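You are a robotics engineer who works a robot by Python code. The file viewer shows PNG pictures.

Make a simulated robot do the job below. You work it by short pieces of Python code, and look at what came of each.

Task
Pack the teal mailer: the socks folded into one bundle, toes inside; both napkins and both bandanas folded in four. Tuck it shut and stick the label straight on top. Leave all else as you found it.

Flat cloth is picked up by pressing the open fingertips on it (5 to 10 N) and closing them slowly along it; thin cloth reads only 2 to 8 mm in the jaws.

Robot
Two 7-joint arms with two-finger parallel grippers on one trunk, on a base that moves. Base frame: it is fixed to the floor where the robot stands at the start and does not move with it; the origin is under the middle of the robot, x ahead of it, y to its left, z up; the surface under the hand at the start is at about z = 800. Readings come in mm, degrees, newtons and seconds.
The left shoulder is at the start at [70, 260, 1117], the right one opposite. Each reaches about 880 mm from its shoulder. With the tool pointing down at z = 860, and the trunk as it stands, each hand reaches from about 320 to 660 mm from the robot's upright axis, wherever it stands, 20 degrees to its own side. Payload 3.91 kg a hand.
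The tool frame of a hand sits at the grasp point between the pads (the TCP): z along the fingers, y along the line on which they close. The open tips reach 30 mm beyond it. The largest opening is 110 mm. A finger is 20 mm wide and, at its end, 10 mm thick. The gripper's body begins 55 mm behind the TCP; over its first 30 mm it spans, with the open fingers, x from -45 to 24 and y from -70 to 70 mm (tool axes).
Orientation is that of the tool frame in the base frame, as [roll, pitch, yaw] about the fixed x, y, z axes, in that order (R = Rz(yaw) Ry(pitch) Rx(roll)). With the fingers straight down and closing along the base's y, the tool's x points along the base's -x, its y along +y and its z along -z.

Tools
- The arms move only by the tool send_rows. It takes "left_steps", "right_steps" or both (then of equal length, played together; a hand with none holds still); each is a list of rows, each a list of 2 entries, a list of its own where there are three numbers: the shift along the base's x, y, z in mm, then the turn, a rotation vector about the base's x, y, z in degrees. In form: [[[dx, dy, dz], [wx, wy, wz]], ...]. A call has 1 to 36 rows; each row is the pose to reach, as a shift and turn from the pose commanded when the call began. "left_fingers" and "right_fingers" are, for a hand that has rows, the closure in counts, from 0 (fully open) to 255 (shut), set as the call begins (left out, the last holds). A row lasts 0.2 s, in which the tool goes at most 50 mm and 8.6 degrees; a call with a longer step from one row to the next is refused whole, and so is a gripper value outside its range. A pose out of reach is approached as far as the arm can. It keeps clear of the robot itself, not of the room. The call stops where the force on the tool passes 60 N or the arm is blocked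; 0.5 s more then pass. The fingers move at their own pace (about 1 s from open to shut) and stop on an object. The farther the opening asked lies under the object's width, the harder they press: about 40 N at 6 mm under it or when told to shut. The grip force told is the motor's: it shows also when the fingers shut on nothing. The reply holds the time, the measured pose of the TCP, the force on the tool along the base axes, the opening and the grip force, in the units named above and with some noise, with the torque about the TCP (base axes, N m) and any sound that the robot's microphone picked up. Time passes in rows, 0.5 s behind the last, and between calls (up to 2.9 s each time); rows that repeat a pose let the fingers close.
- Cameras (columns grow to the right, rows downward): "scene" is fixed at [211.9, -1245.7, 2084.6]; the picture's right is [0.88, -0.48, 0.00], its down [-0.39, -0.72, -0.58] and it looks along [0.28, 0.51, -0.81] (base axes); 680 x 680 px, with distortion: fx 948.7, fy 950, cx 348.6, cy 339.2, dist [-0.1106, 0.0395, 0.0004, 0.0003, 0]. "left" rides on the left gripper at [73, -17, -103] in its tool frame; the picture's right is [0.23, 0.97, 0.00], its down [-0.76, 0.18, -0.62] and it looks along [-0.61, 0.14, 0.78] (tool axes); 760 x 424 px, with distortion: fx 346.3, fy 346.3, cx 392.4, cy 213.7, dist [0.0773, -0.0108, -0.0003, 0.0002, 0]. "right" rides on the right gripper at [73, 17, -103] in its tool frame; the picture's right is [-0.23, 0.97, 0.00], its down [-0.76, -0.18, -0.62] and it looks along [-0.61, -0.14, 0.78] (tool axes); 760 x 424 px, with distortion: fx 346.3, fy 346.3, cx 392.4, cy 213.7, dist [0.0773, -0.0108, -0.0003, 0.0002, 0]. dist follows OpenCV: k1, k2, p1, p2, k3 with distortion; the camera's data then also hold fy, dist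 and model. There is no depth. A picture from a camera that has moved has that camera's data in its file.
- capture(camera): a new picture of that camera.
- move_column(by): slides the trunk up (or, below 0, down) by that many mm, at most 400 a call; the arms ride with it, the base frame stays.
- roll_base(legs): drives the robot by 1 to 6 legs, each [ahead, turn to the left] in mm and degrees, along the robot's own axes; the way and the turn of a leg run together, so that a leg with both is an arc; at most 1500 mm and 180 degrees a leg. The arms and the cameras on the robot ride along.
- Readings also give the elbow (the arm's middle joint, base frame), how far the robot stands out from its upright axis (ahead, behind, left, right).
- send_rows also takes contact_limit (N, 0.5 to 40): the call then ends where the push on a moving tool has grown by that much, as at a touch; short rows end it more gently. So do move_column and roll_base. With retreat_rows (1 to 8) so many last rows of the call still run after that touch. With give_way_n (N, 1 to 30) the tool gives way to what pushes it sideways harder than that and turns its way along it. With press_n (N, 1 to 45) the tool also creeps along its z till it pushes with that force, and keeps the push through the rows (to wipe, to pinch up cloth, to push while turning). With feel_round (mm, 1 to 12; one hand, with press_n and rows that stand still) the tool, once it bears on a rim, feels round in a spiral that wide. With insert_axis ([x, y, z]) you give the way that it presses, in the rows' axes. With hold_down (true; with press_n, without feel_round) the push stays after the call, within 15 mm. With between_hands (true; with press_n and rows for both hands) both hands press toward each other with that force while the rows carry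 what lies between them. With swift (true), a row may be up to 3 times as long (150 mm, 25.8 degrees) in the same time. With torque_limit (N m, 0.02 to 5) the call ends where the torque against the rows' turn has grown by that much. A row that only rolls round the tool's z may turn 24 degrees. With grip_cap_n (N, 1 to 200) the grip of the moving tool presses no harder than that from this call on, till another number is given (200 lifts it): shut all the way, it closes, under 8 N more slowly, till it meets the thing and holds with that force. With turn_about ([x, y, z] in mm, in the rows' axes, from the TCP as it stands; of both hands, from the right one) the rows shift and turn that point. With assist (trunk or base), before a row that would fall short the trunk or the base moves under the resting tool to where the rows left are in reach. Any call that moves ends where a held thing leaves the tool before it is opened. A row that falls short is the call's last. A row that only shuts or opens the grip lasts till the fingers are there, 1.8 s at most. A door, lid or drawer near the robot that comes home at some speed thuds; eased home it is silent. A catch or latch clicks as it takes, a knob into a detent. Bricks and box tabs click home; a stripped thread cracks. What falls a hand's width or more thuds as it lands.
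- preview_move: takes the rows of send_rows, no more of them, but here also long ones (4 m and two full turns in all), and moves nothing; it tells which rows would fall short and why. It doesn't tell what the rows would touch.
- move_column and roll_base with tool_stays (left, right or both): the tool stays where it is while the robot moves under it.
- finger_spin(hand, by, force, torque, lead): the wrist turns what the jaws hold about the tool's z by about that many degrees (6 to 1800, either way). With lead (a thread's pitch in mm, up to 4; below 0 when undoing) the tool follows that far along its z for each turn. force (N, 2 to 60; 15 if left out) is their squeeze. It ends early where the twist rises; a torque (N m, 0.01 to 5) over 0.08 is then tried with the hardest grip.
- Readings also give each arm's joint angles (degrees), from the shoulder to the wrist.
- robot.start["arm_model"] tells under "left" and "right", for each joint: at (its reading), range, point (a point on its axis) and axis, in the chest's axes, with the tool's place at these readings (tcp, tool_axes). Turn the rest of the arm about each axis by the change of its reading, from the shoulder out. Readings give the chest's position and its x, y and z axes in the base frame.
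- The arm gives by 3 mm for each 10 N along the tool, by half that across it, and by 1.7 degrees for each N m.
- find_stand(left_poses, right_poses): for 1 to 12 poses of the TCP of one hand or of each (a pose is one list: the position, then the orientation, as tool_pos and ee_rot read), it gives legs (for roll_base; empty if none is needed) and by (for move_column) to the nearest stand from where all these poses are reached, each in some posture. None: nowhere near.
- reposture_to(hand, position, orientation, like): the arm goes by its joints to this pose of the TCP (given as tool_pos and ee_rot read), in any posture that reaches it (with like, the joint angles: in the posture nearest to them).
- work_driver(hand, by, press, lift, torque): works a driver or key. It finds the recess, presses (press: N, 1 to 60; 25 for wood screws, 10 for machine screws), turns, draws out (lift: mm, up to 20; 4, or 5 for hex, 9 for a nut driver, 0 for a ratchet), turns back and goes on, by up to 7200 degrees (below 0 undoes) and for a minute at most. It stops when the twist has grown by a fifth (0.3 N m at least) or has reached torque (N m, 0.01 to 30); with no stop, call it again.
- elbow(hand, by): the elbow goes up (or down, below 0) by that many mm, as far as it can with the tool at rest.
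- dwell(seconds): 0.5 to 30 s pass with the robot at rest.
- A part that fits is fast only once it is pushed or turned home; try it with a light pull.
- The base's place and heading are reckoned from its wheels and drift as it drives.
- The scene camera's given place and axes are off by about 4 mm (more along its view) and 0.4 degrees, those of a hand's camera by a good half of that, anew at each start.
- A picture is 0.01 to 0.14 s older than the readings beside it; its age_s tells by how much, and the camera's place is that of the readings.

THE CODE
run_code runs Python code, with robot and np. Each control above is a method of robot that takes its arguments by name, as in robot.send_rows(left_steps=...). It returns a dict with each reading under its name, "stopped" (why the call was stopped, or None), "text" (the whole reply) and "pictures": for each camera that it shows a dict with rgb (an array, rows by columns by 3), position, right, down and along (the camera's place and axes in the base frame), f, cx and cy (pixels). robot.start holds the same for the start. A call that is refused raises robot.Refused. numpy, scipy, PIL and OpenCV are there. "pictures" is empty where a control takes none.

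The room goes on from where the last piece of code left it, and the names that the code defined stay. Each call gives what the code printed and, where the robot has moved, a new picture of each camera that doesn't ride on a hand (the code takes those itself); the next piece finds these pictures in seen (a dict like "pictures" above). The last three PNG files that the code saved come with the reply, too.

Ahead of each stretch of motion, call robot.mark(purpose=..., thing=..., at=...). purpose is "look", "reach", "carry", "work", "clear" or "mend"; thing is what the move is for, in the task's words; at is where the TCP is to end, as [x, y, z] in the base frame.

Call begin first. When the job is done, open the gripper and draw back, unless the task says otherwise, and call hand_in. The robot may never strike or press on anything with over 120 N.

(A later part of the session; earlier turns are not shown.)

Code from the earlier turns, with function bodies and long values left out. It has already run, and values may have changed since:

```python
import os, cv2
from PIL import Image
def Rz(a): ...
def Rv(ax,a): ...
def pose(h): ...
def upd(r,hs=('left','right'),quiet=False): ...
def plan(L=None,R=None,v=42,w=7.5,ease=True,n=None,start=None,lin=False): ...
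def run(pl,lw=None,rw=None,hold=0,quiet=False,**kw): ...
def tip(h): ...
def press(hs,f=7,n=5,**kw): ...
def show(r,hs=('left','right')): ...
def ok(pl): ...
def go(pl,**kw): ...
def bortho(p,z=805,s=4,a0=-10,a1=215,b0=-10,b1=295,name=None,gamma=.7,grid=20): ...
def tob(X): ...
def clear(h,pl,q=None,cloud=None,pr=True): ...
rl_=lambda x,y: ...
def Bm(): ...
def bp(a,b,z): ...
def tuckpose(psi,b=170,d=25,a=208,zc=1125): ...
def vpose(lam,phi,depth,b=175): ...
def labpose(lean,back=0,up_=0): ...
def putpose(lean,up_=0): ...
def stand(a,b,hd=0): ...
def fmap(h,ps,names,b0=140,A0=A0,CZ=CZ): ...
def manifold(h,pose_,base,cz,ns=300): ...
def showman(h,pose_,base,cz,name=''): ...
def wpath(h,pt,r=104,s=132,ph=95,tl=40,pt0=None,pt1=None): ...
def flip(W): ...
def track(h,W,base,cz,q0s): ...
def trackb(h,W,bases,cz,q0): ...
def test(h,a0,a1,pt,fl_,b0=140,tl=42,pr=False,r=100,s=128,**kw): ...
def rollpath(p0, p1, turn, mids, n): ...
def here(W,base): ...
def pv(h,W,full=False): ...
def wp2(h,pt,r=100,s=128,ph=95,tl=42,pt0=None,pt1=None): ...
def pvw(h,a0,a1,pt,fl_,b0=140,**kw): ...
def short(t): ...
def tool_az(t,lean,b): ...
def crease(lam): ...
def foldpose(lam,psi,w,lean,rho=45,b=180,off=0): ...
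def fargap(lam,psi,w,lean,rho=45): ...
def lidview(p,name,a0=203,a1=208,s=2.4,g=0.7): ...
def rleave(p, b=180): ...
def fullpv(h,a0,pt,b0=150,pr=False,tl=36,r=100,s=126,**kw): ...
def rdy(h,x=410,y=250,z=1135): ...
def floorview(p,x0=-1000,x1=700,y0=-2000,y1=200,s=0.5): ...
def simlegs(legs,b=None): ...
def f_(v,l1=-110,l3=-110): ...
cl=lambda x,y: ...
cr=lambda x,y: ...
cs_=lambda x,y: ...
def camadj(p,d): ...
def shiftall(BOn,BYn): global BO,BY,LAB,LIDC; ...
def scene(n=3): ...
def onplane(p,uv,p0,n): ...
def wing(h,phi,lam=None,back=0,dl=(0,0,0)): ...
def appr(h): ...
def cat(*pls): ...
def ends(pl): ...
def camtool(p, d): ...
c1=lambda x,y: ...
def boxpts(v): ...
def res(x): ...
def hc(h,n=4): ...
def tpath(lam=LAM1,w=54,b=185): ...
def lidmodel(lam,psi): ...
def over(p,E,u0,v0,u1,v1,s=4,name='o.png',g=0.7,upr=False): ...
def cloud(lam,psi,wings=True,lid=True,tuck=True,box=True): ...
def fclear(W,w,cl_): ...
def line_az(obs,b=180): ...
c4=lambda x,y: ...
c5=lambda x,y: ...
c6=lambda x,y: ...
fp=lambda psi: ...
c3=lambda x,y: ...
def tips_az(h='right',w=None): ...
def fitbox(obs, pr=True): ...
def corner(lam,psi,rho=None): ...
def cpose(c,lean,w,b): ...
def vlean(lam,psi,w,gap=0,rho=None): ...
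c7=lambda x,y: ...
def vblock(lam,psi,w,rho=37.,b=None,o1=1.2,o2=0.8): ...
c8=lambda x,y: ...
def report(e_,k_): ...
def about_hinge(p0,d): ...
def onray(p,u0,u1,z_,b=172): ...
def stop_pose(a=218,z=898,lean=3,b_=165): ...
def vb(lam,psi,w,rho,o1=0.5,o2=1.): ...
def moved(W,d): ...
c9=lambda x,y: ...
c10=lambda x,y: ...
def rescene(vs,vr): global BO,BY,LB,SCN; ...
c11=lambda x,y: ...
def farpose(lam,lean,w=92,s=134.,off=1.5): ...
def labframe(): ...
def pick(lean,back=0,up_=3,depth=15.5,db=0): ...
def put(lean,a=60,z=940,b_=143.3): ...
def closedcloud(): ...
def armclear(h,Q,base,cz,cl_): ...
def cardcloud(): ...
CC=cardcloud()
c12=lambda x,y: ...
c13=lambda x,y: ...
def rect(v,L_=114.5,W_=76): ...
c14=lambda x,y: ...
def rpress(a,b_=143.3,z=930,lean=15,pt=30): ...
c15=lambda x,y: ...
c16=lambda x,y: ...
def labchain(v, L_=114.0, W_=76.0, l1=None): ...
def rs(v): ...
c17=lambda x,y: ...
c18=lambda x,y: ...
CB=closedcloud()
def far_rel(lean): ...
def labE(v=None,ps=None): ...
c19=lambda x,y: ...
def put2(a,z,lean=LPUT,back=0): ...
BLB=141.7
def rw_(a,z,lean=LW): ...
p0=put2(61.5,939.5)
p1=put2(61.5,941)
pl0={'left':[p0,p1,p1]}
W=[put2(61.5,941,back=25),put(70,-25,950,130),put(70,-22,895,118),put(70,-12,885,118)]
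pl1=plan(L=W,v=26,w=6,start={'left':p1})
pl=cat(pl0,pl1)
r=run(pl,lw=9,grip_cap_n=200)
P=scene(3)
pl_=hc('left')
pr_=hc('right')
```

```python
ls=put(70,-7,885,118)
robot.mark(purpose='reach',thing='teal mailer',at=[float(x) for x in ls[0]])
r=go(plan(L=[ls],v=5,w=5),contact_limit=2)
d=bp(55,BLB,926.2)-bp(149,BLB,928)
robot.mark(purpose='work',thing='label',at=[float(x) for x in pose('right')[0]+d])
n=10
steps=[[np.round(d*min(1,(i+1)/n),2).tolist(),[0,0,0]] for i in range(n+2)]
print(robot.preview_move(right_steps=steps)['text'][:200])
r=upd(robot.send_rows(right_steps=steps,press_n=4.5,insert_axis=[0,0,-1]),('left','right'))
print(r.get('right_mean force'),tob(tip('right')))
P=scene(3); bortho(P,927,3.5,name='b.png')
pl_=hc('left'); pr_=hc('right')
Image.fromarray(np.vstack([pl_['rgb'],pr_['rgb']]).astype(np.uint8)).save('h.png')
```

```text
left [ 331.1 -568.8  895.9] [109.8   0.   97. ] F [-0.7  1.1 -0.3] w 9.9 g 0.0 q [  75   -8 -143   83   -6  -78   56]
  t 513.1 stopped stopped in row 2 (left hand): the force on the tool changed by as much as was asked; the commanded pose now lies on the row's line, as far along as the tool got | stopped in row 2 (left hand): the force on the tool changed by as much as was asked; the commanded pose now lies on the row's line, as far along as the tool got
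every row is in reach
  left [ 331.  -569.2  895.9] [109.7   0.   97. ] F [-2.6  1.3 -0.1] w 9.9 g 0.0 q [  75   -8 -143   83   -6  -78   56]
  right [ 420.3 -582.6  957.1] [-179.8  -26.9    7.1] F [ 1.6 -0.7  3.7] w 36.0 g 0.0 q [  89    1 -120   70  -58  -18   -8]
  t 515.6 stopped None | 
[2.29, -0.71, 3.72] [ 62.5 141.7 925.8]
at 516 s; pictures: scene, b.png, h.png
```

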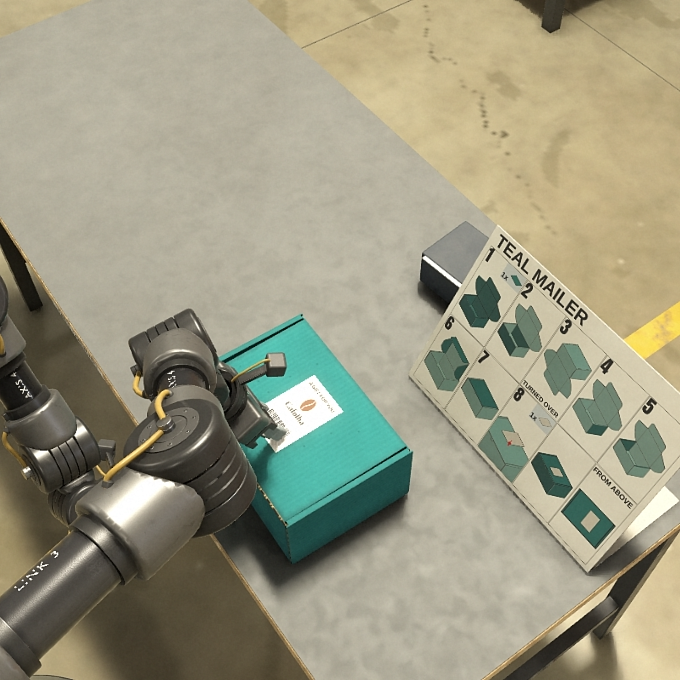

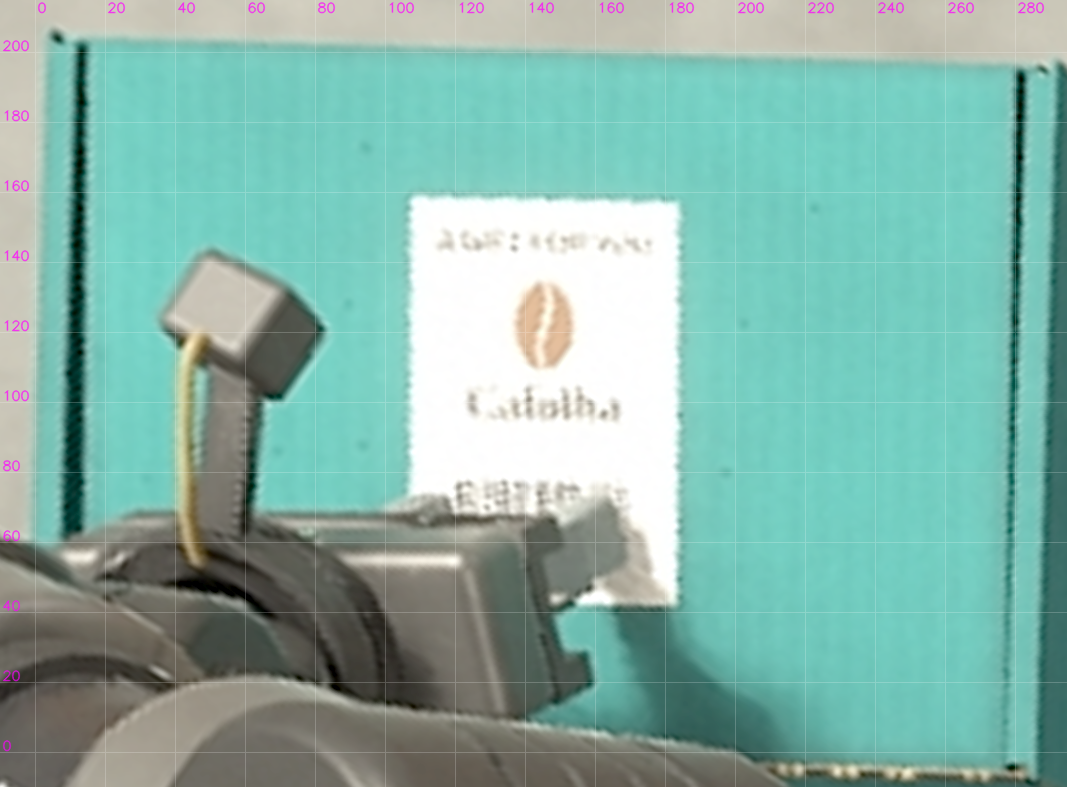

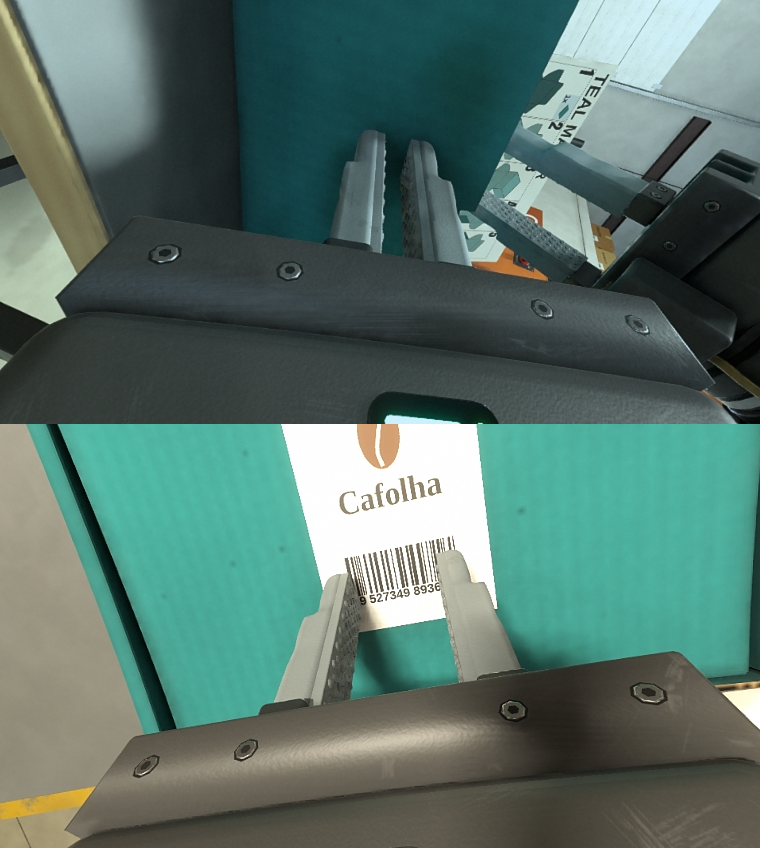

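```python
robot.mark(purpose='work',thing='label',at=[float(x) for x in pose('right')[0]])
r=press(('right',),6.5,4)
print(r.get('right_mean force'),tob(tip('right')))
z0=tip('right')[2]
W=[rw_(62,934),rw_(92,935),rw_(100,929)]
W=[(p+bp(0,2,0)-bp(0,0,0),R) for p,R in W]
robot.mark(purpose='work',thing='label',at=[float(x) for x in W[-1][0]])
r=go(plan(R=W,v=16,w=5))
r=press(('right',),7,5)
print(r.get('right_mean force'),tob(tip('right')))
pr_=hc('right'); Image.fromarray(pr_['rgb'].astype(np.uint8)).save('h.png')
```

```text
right [ 420.2 -582.6  957. ] [-179.8  -26.9    7.1] F [1.6 0.  6.3] w 36.0 g 0.0 q [  89    1 -120   70  -58  -18   -8]
  t 516.7 stopped None | 
   tips [array([ 433.7, -580.8,  925.7])]
[1.53, -0.27, 5.86] [ 62.4 141.7 925.7]
  right [ 467.2 -579.1  958.9] [-179.9  -26.9    6.6] F [ 0.3 -0.8  0.5] w 36.0 g 0.0 q [  88   -2 -121   56  -55  -11  -16]
  t 518.1 stopped None | 
  right [ 467.2 -579.1  958.7] [-180.   -27.1    6.6] F [-0.1 -1.2  6.6] w 36.0 g 0.1 q [  88   -2 -121   56  -55  -11  -16]
  t 519.2 stopped None | 
   tips [array([ 480.8, -577.5,  927.4])]
[-0.06, -1.05, 6.0] [109.6 144.1 927.4]
at 519 s; pictures: scene, h.png
```

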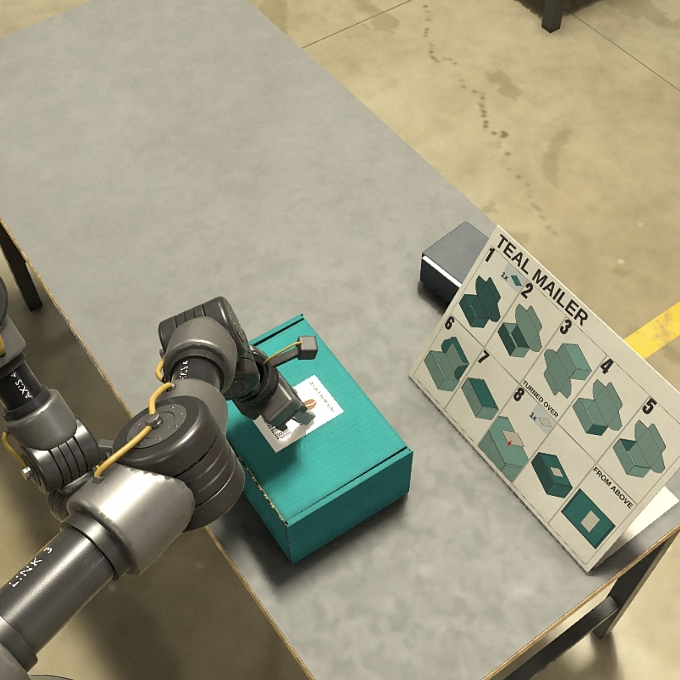

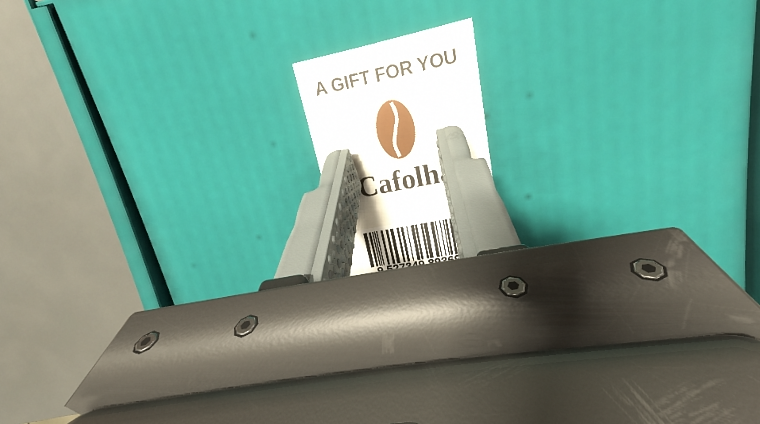

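```python
pR,RR=pose('right'); pL,RL=pose('left')
ea=bp(1,0,0)-bp(0,0,0); eb=bp(0,1,0)-bp(0,0,0); ez=np.array([0,0,1.])
RW=[(pR+22*ez-2*ea,RR),(pR+70*ez-30*ea+60*eb,Rz(-8)@RR if Rz(0).shape==(3,3) else RR),(pR+100*ez-110*ea+230*eb,Rz(-25)@RR)]
LW_=[(pL-22*ea+3*ez,RL),(pL-65*ea+35*ez-45*eb,RL),(pL-90*ea+100*ez-150*eb,Rv(Bm()[:,1],15)@RL)]
pl=plan(L=LW_,R=RW,v=36,w=6)
print(len(pl['left']),ok(pl))
for h in pl:
    print(h,[np.round(tob(p+30*R[:,2])) for p,R in pl[h]])
    clear(h,pl,cloud=CB); clear(h,pl,cloud=CC)
```

```text
10 True
left [array([-28., 118., 888.]), array([-53., 106., 899.]), array([-68.,  87., 912.]), array([-78.,  67., 925.]), array([-86.,  48., 937.]), array([-93.,  29., 948.]), array([-99.,  11., 958.]), array([-102.,   -7.,  967.]), array([-104.,  -24.,  975.]), array([-103.,  -32.,  979.])]
left clear fore,wrist,neck,body,cam [180. 129. 115.  97. 135.] err 0.0
left clear fore,wrist,neck,body,cam [520. 469. 454. 442. 478.] err 0.0
right [array([108., 144., 950.]), array([100., 159., 977.]), array([ 88., 186., 994.]), array([  75.,  215., 1005.]), array([  62.,  245., 1014.]), array([  48.,  275., 1021.]), array([  33.,  305., 1026.]), array([  19.,  336., 1030.]), array([   5.,  366., 1032.]), array([  -2.,  380., 1032.])]
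right clear fore,wrist,neck,body,cam [158. 112. 100.  75. 150.] err 0.0
right clear fore,wrist,neck,body,cam [353. 316. 308. 296. 266.] err 0.0
at 519 s; pictures: scene
```

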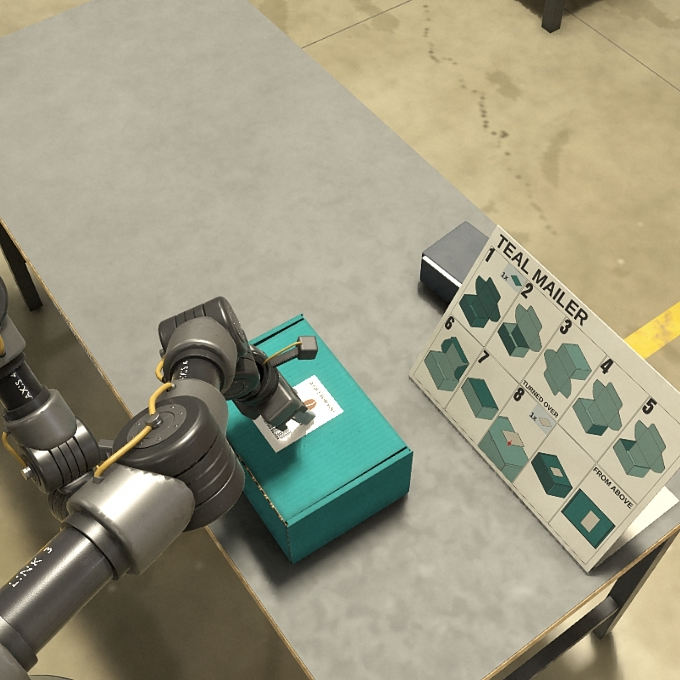

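```python
robot.mark(purpose='clear',thing='teal mailer',at=[float(x) for x in RW[-1][0]])
r=run({h:pl[h][:1] for h in pl})
pl2=plan(L=LW_[1:],R=RW[1:],v=38,w=6)
r=go(pl2,lw=110,rw=110,grip_cap_n=200)
P=scene(6); bortho(P,927,3.5,name='b.png')
pl_=hc('left'); pr_=hc('right')
Image.fromarray(np.vstack([pl_['rgb'],pr_['rgb']]).astype(np.uint8)).save('h.png')
```

```text
left [ 313.4 -571.1  898.5] [109.8   0.   97. ] F [-0.5  1.2 -0.3] w 9.9 g 0.0 q [  75   -8 -142   87   -6  -81   56]
  right [ 465.3 -579.   973.9] [-179.8  -27.     6.6] F [ 0.2 -0.7  0.3] w 36.0 g 0.0 q [  89   -1 -120   58  -56  -11  -16]
  t 519.9 stopped None | 
  left [ 224.1 -432.3  994.5] [124.7  -0.1  96.9] F [-0.6  1.2 -0.1] w 109.9 g 0.0 q [  82   28 -120  124  -30  -77   51]
  right [ 386.2 -821.1 1057.7] [-180.   -27.2  -18.4] F [ 0.2 -0.9  0.3] w 109.6 g 0.0 q [ 107   28 -124  113  -74  -20   30]
  t 522.2 stopped None |
at 522 s; pictures: scene, b.png, h.png
```

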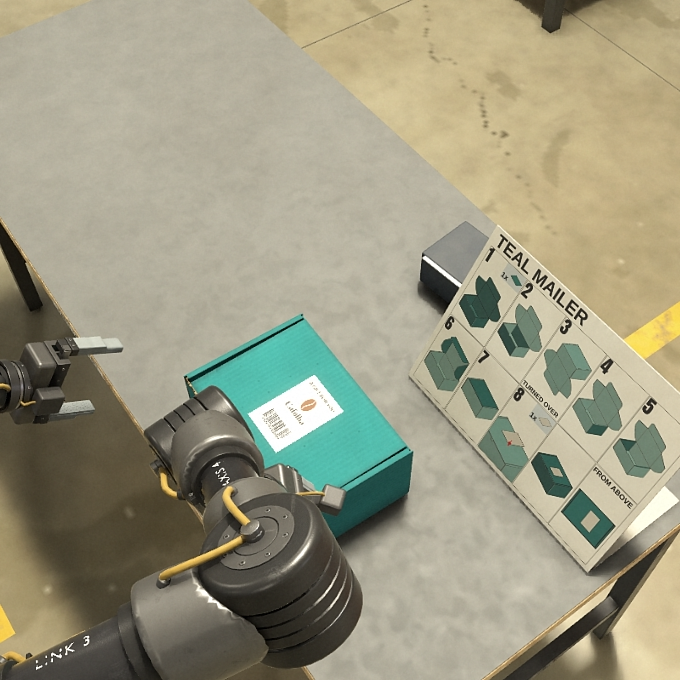

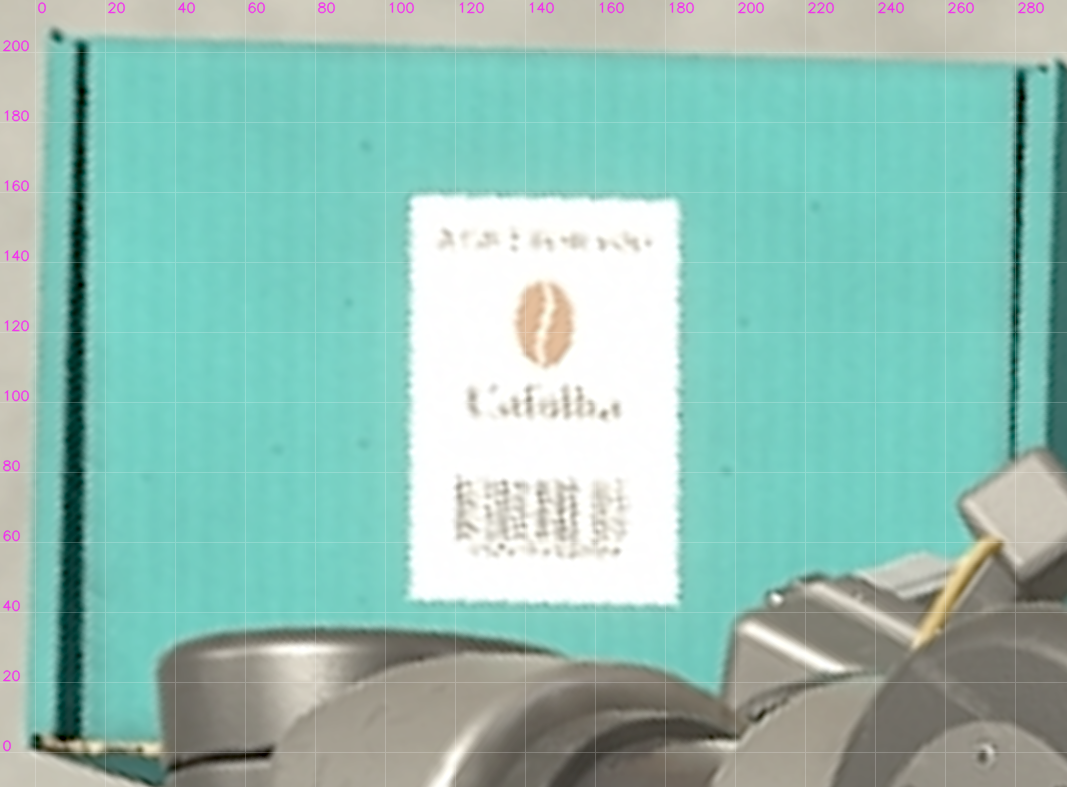

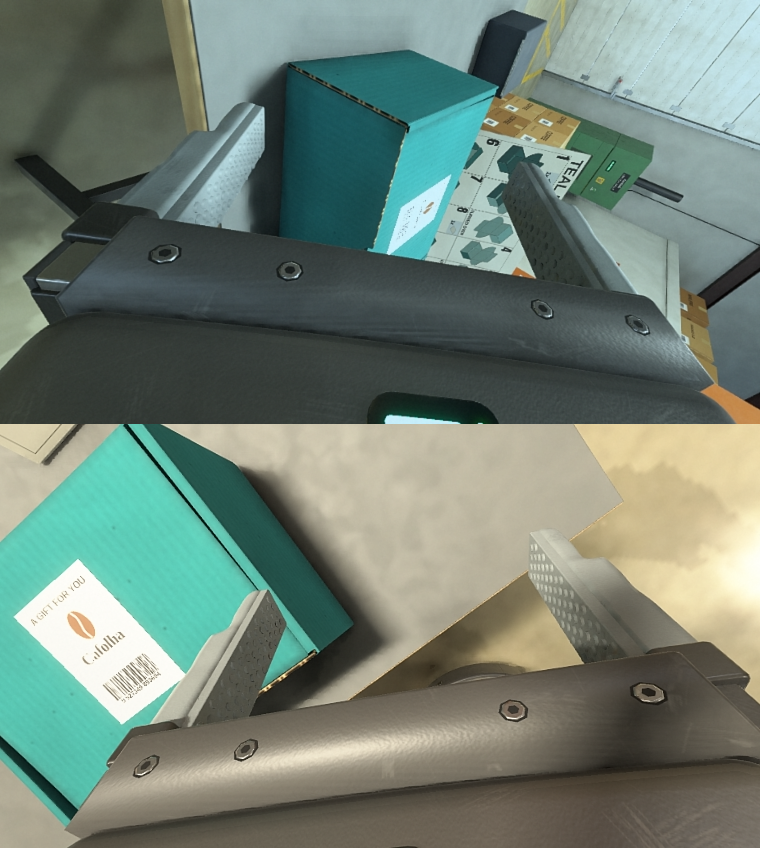

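```python
P=scene(6)
im=bortho(P,927,4,name=None,gamma=1,grid=0)
m=((im[...,0]>200)&(im[...,1]>200)&(im[...,2]>190)).astype(np.uint8); m[:, :380]=0; m[:,820:]=0; m[:190]=0; m[720:]=0
cn=max(cv2.findContours(m,cv2.RETR_EXTERNAL,cv2.CHAIN_APPROX_NONE)[0],key=cv2.contourArea)
(cx,cy),(w_,h_),an=cv2.minAreaRect(cn); print('label',w_/4,h_/4,an,'centre a,b',215-cy/4,cx/4-10)
t=((im[...,1].astype(int)-im[...,0])>40)
xs=np.arange(150,1100,10); ys=[np.argmax(t[:,x]) for x in xs]; print('box back edge deg',np.degrees(np.arctan(np.polyfit(xs,ys,1)[0])))
S=robot.start['pictures']['scene']['rgb']
Image.fromarray(np.hstack([S,P['rgb']]).astype(np.uint8)).save('cmp.png')
pl_=hc('left',6)
c=np.rot90(pl_['rgb'][30:270,270:520].astype(np.uint8),1)
Image.fromarray(cv2.resize(np.ascontiguousarray(c),None,fx=4,fy=4,interpolation=cv2.INTER_CUBIC)).save('l.png')
```

```text
label 76.49998474121094 116.24998474121094 -0.0 centre a,b 100.87500762939453 145.5
box back edge deg 1.6788535233579234
at 522 s; pictures: cmp.png, l.png
```

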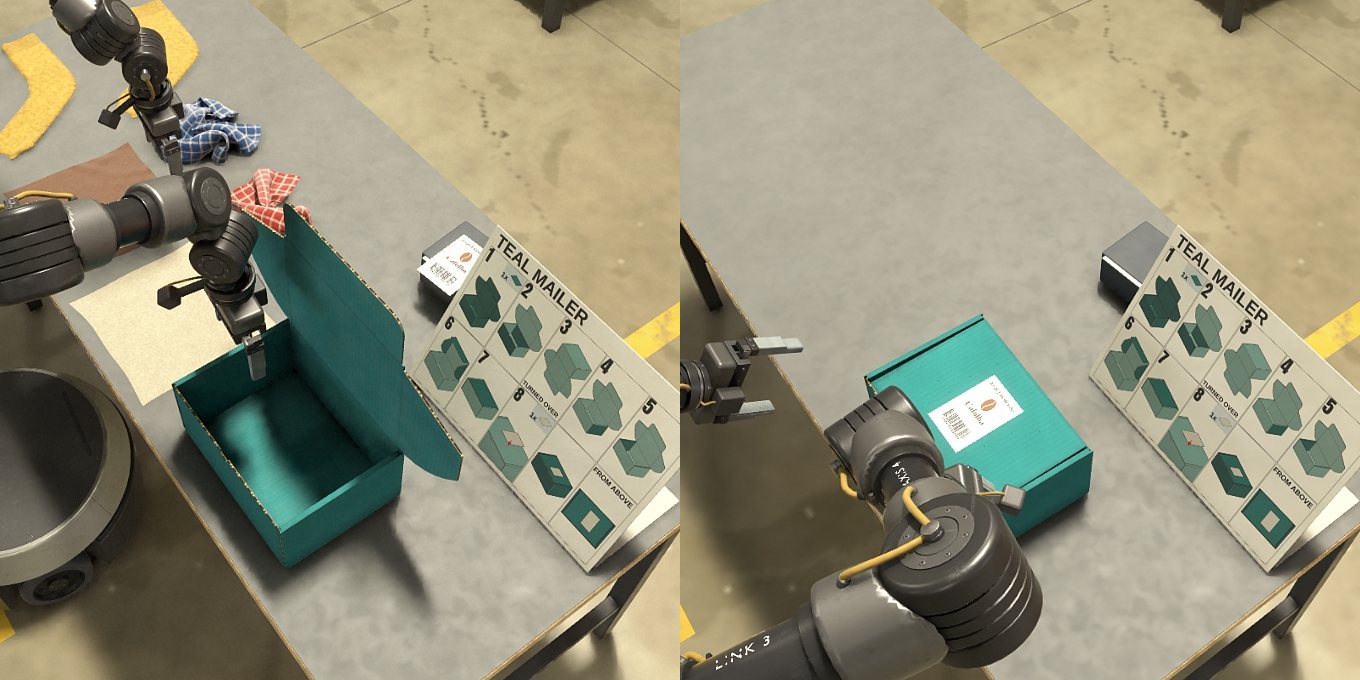

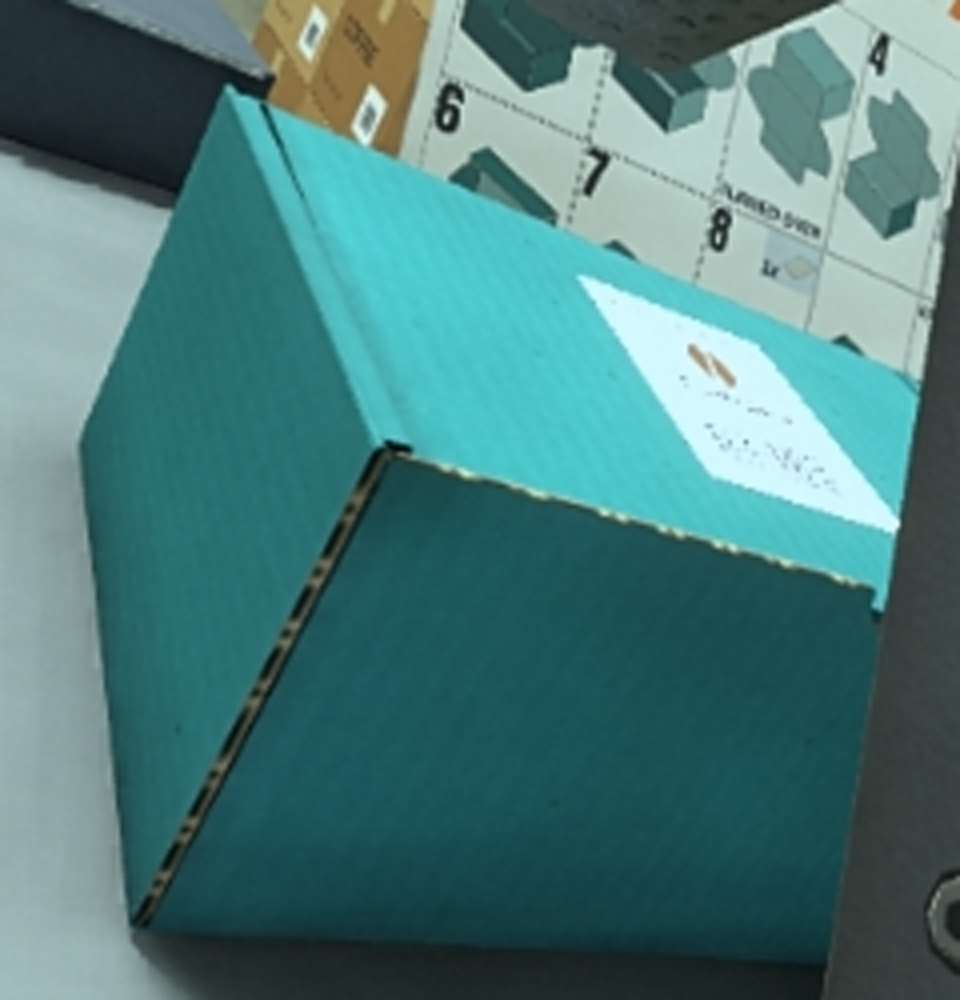

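Request:
hand_in()

```text
Handed in.
```

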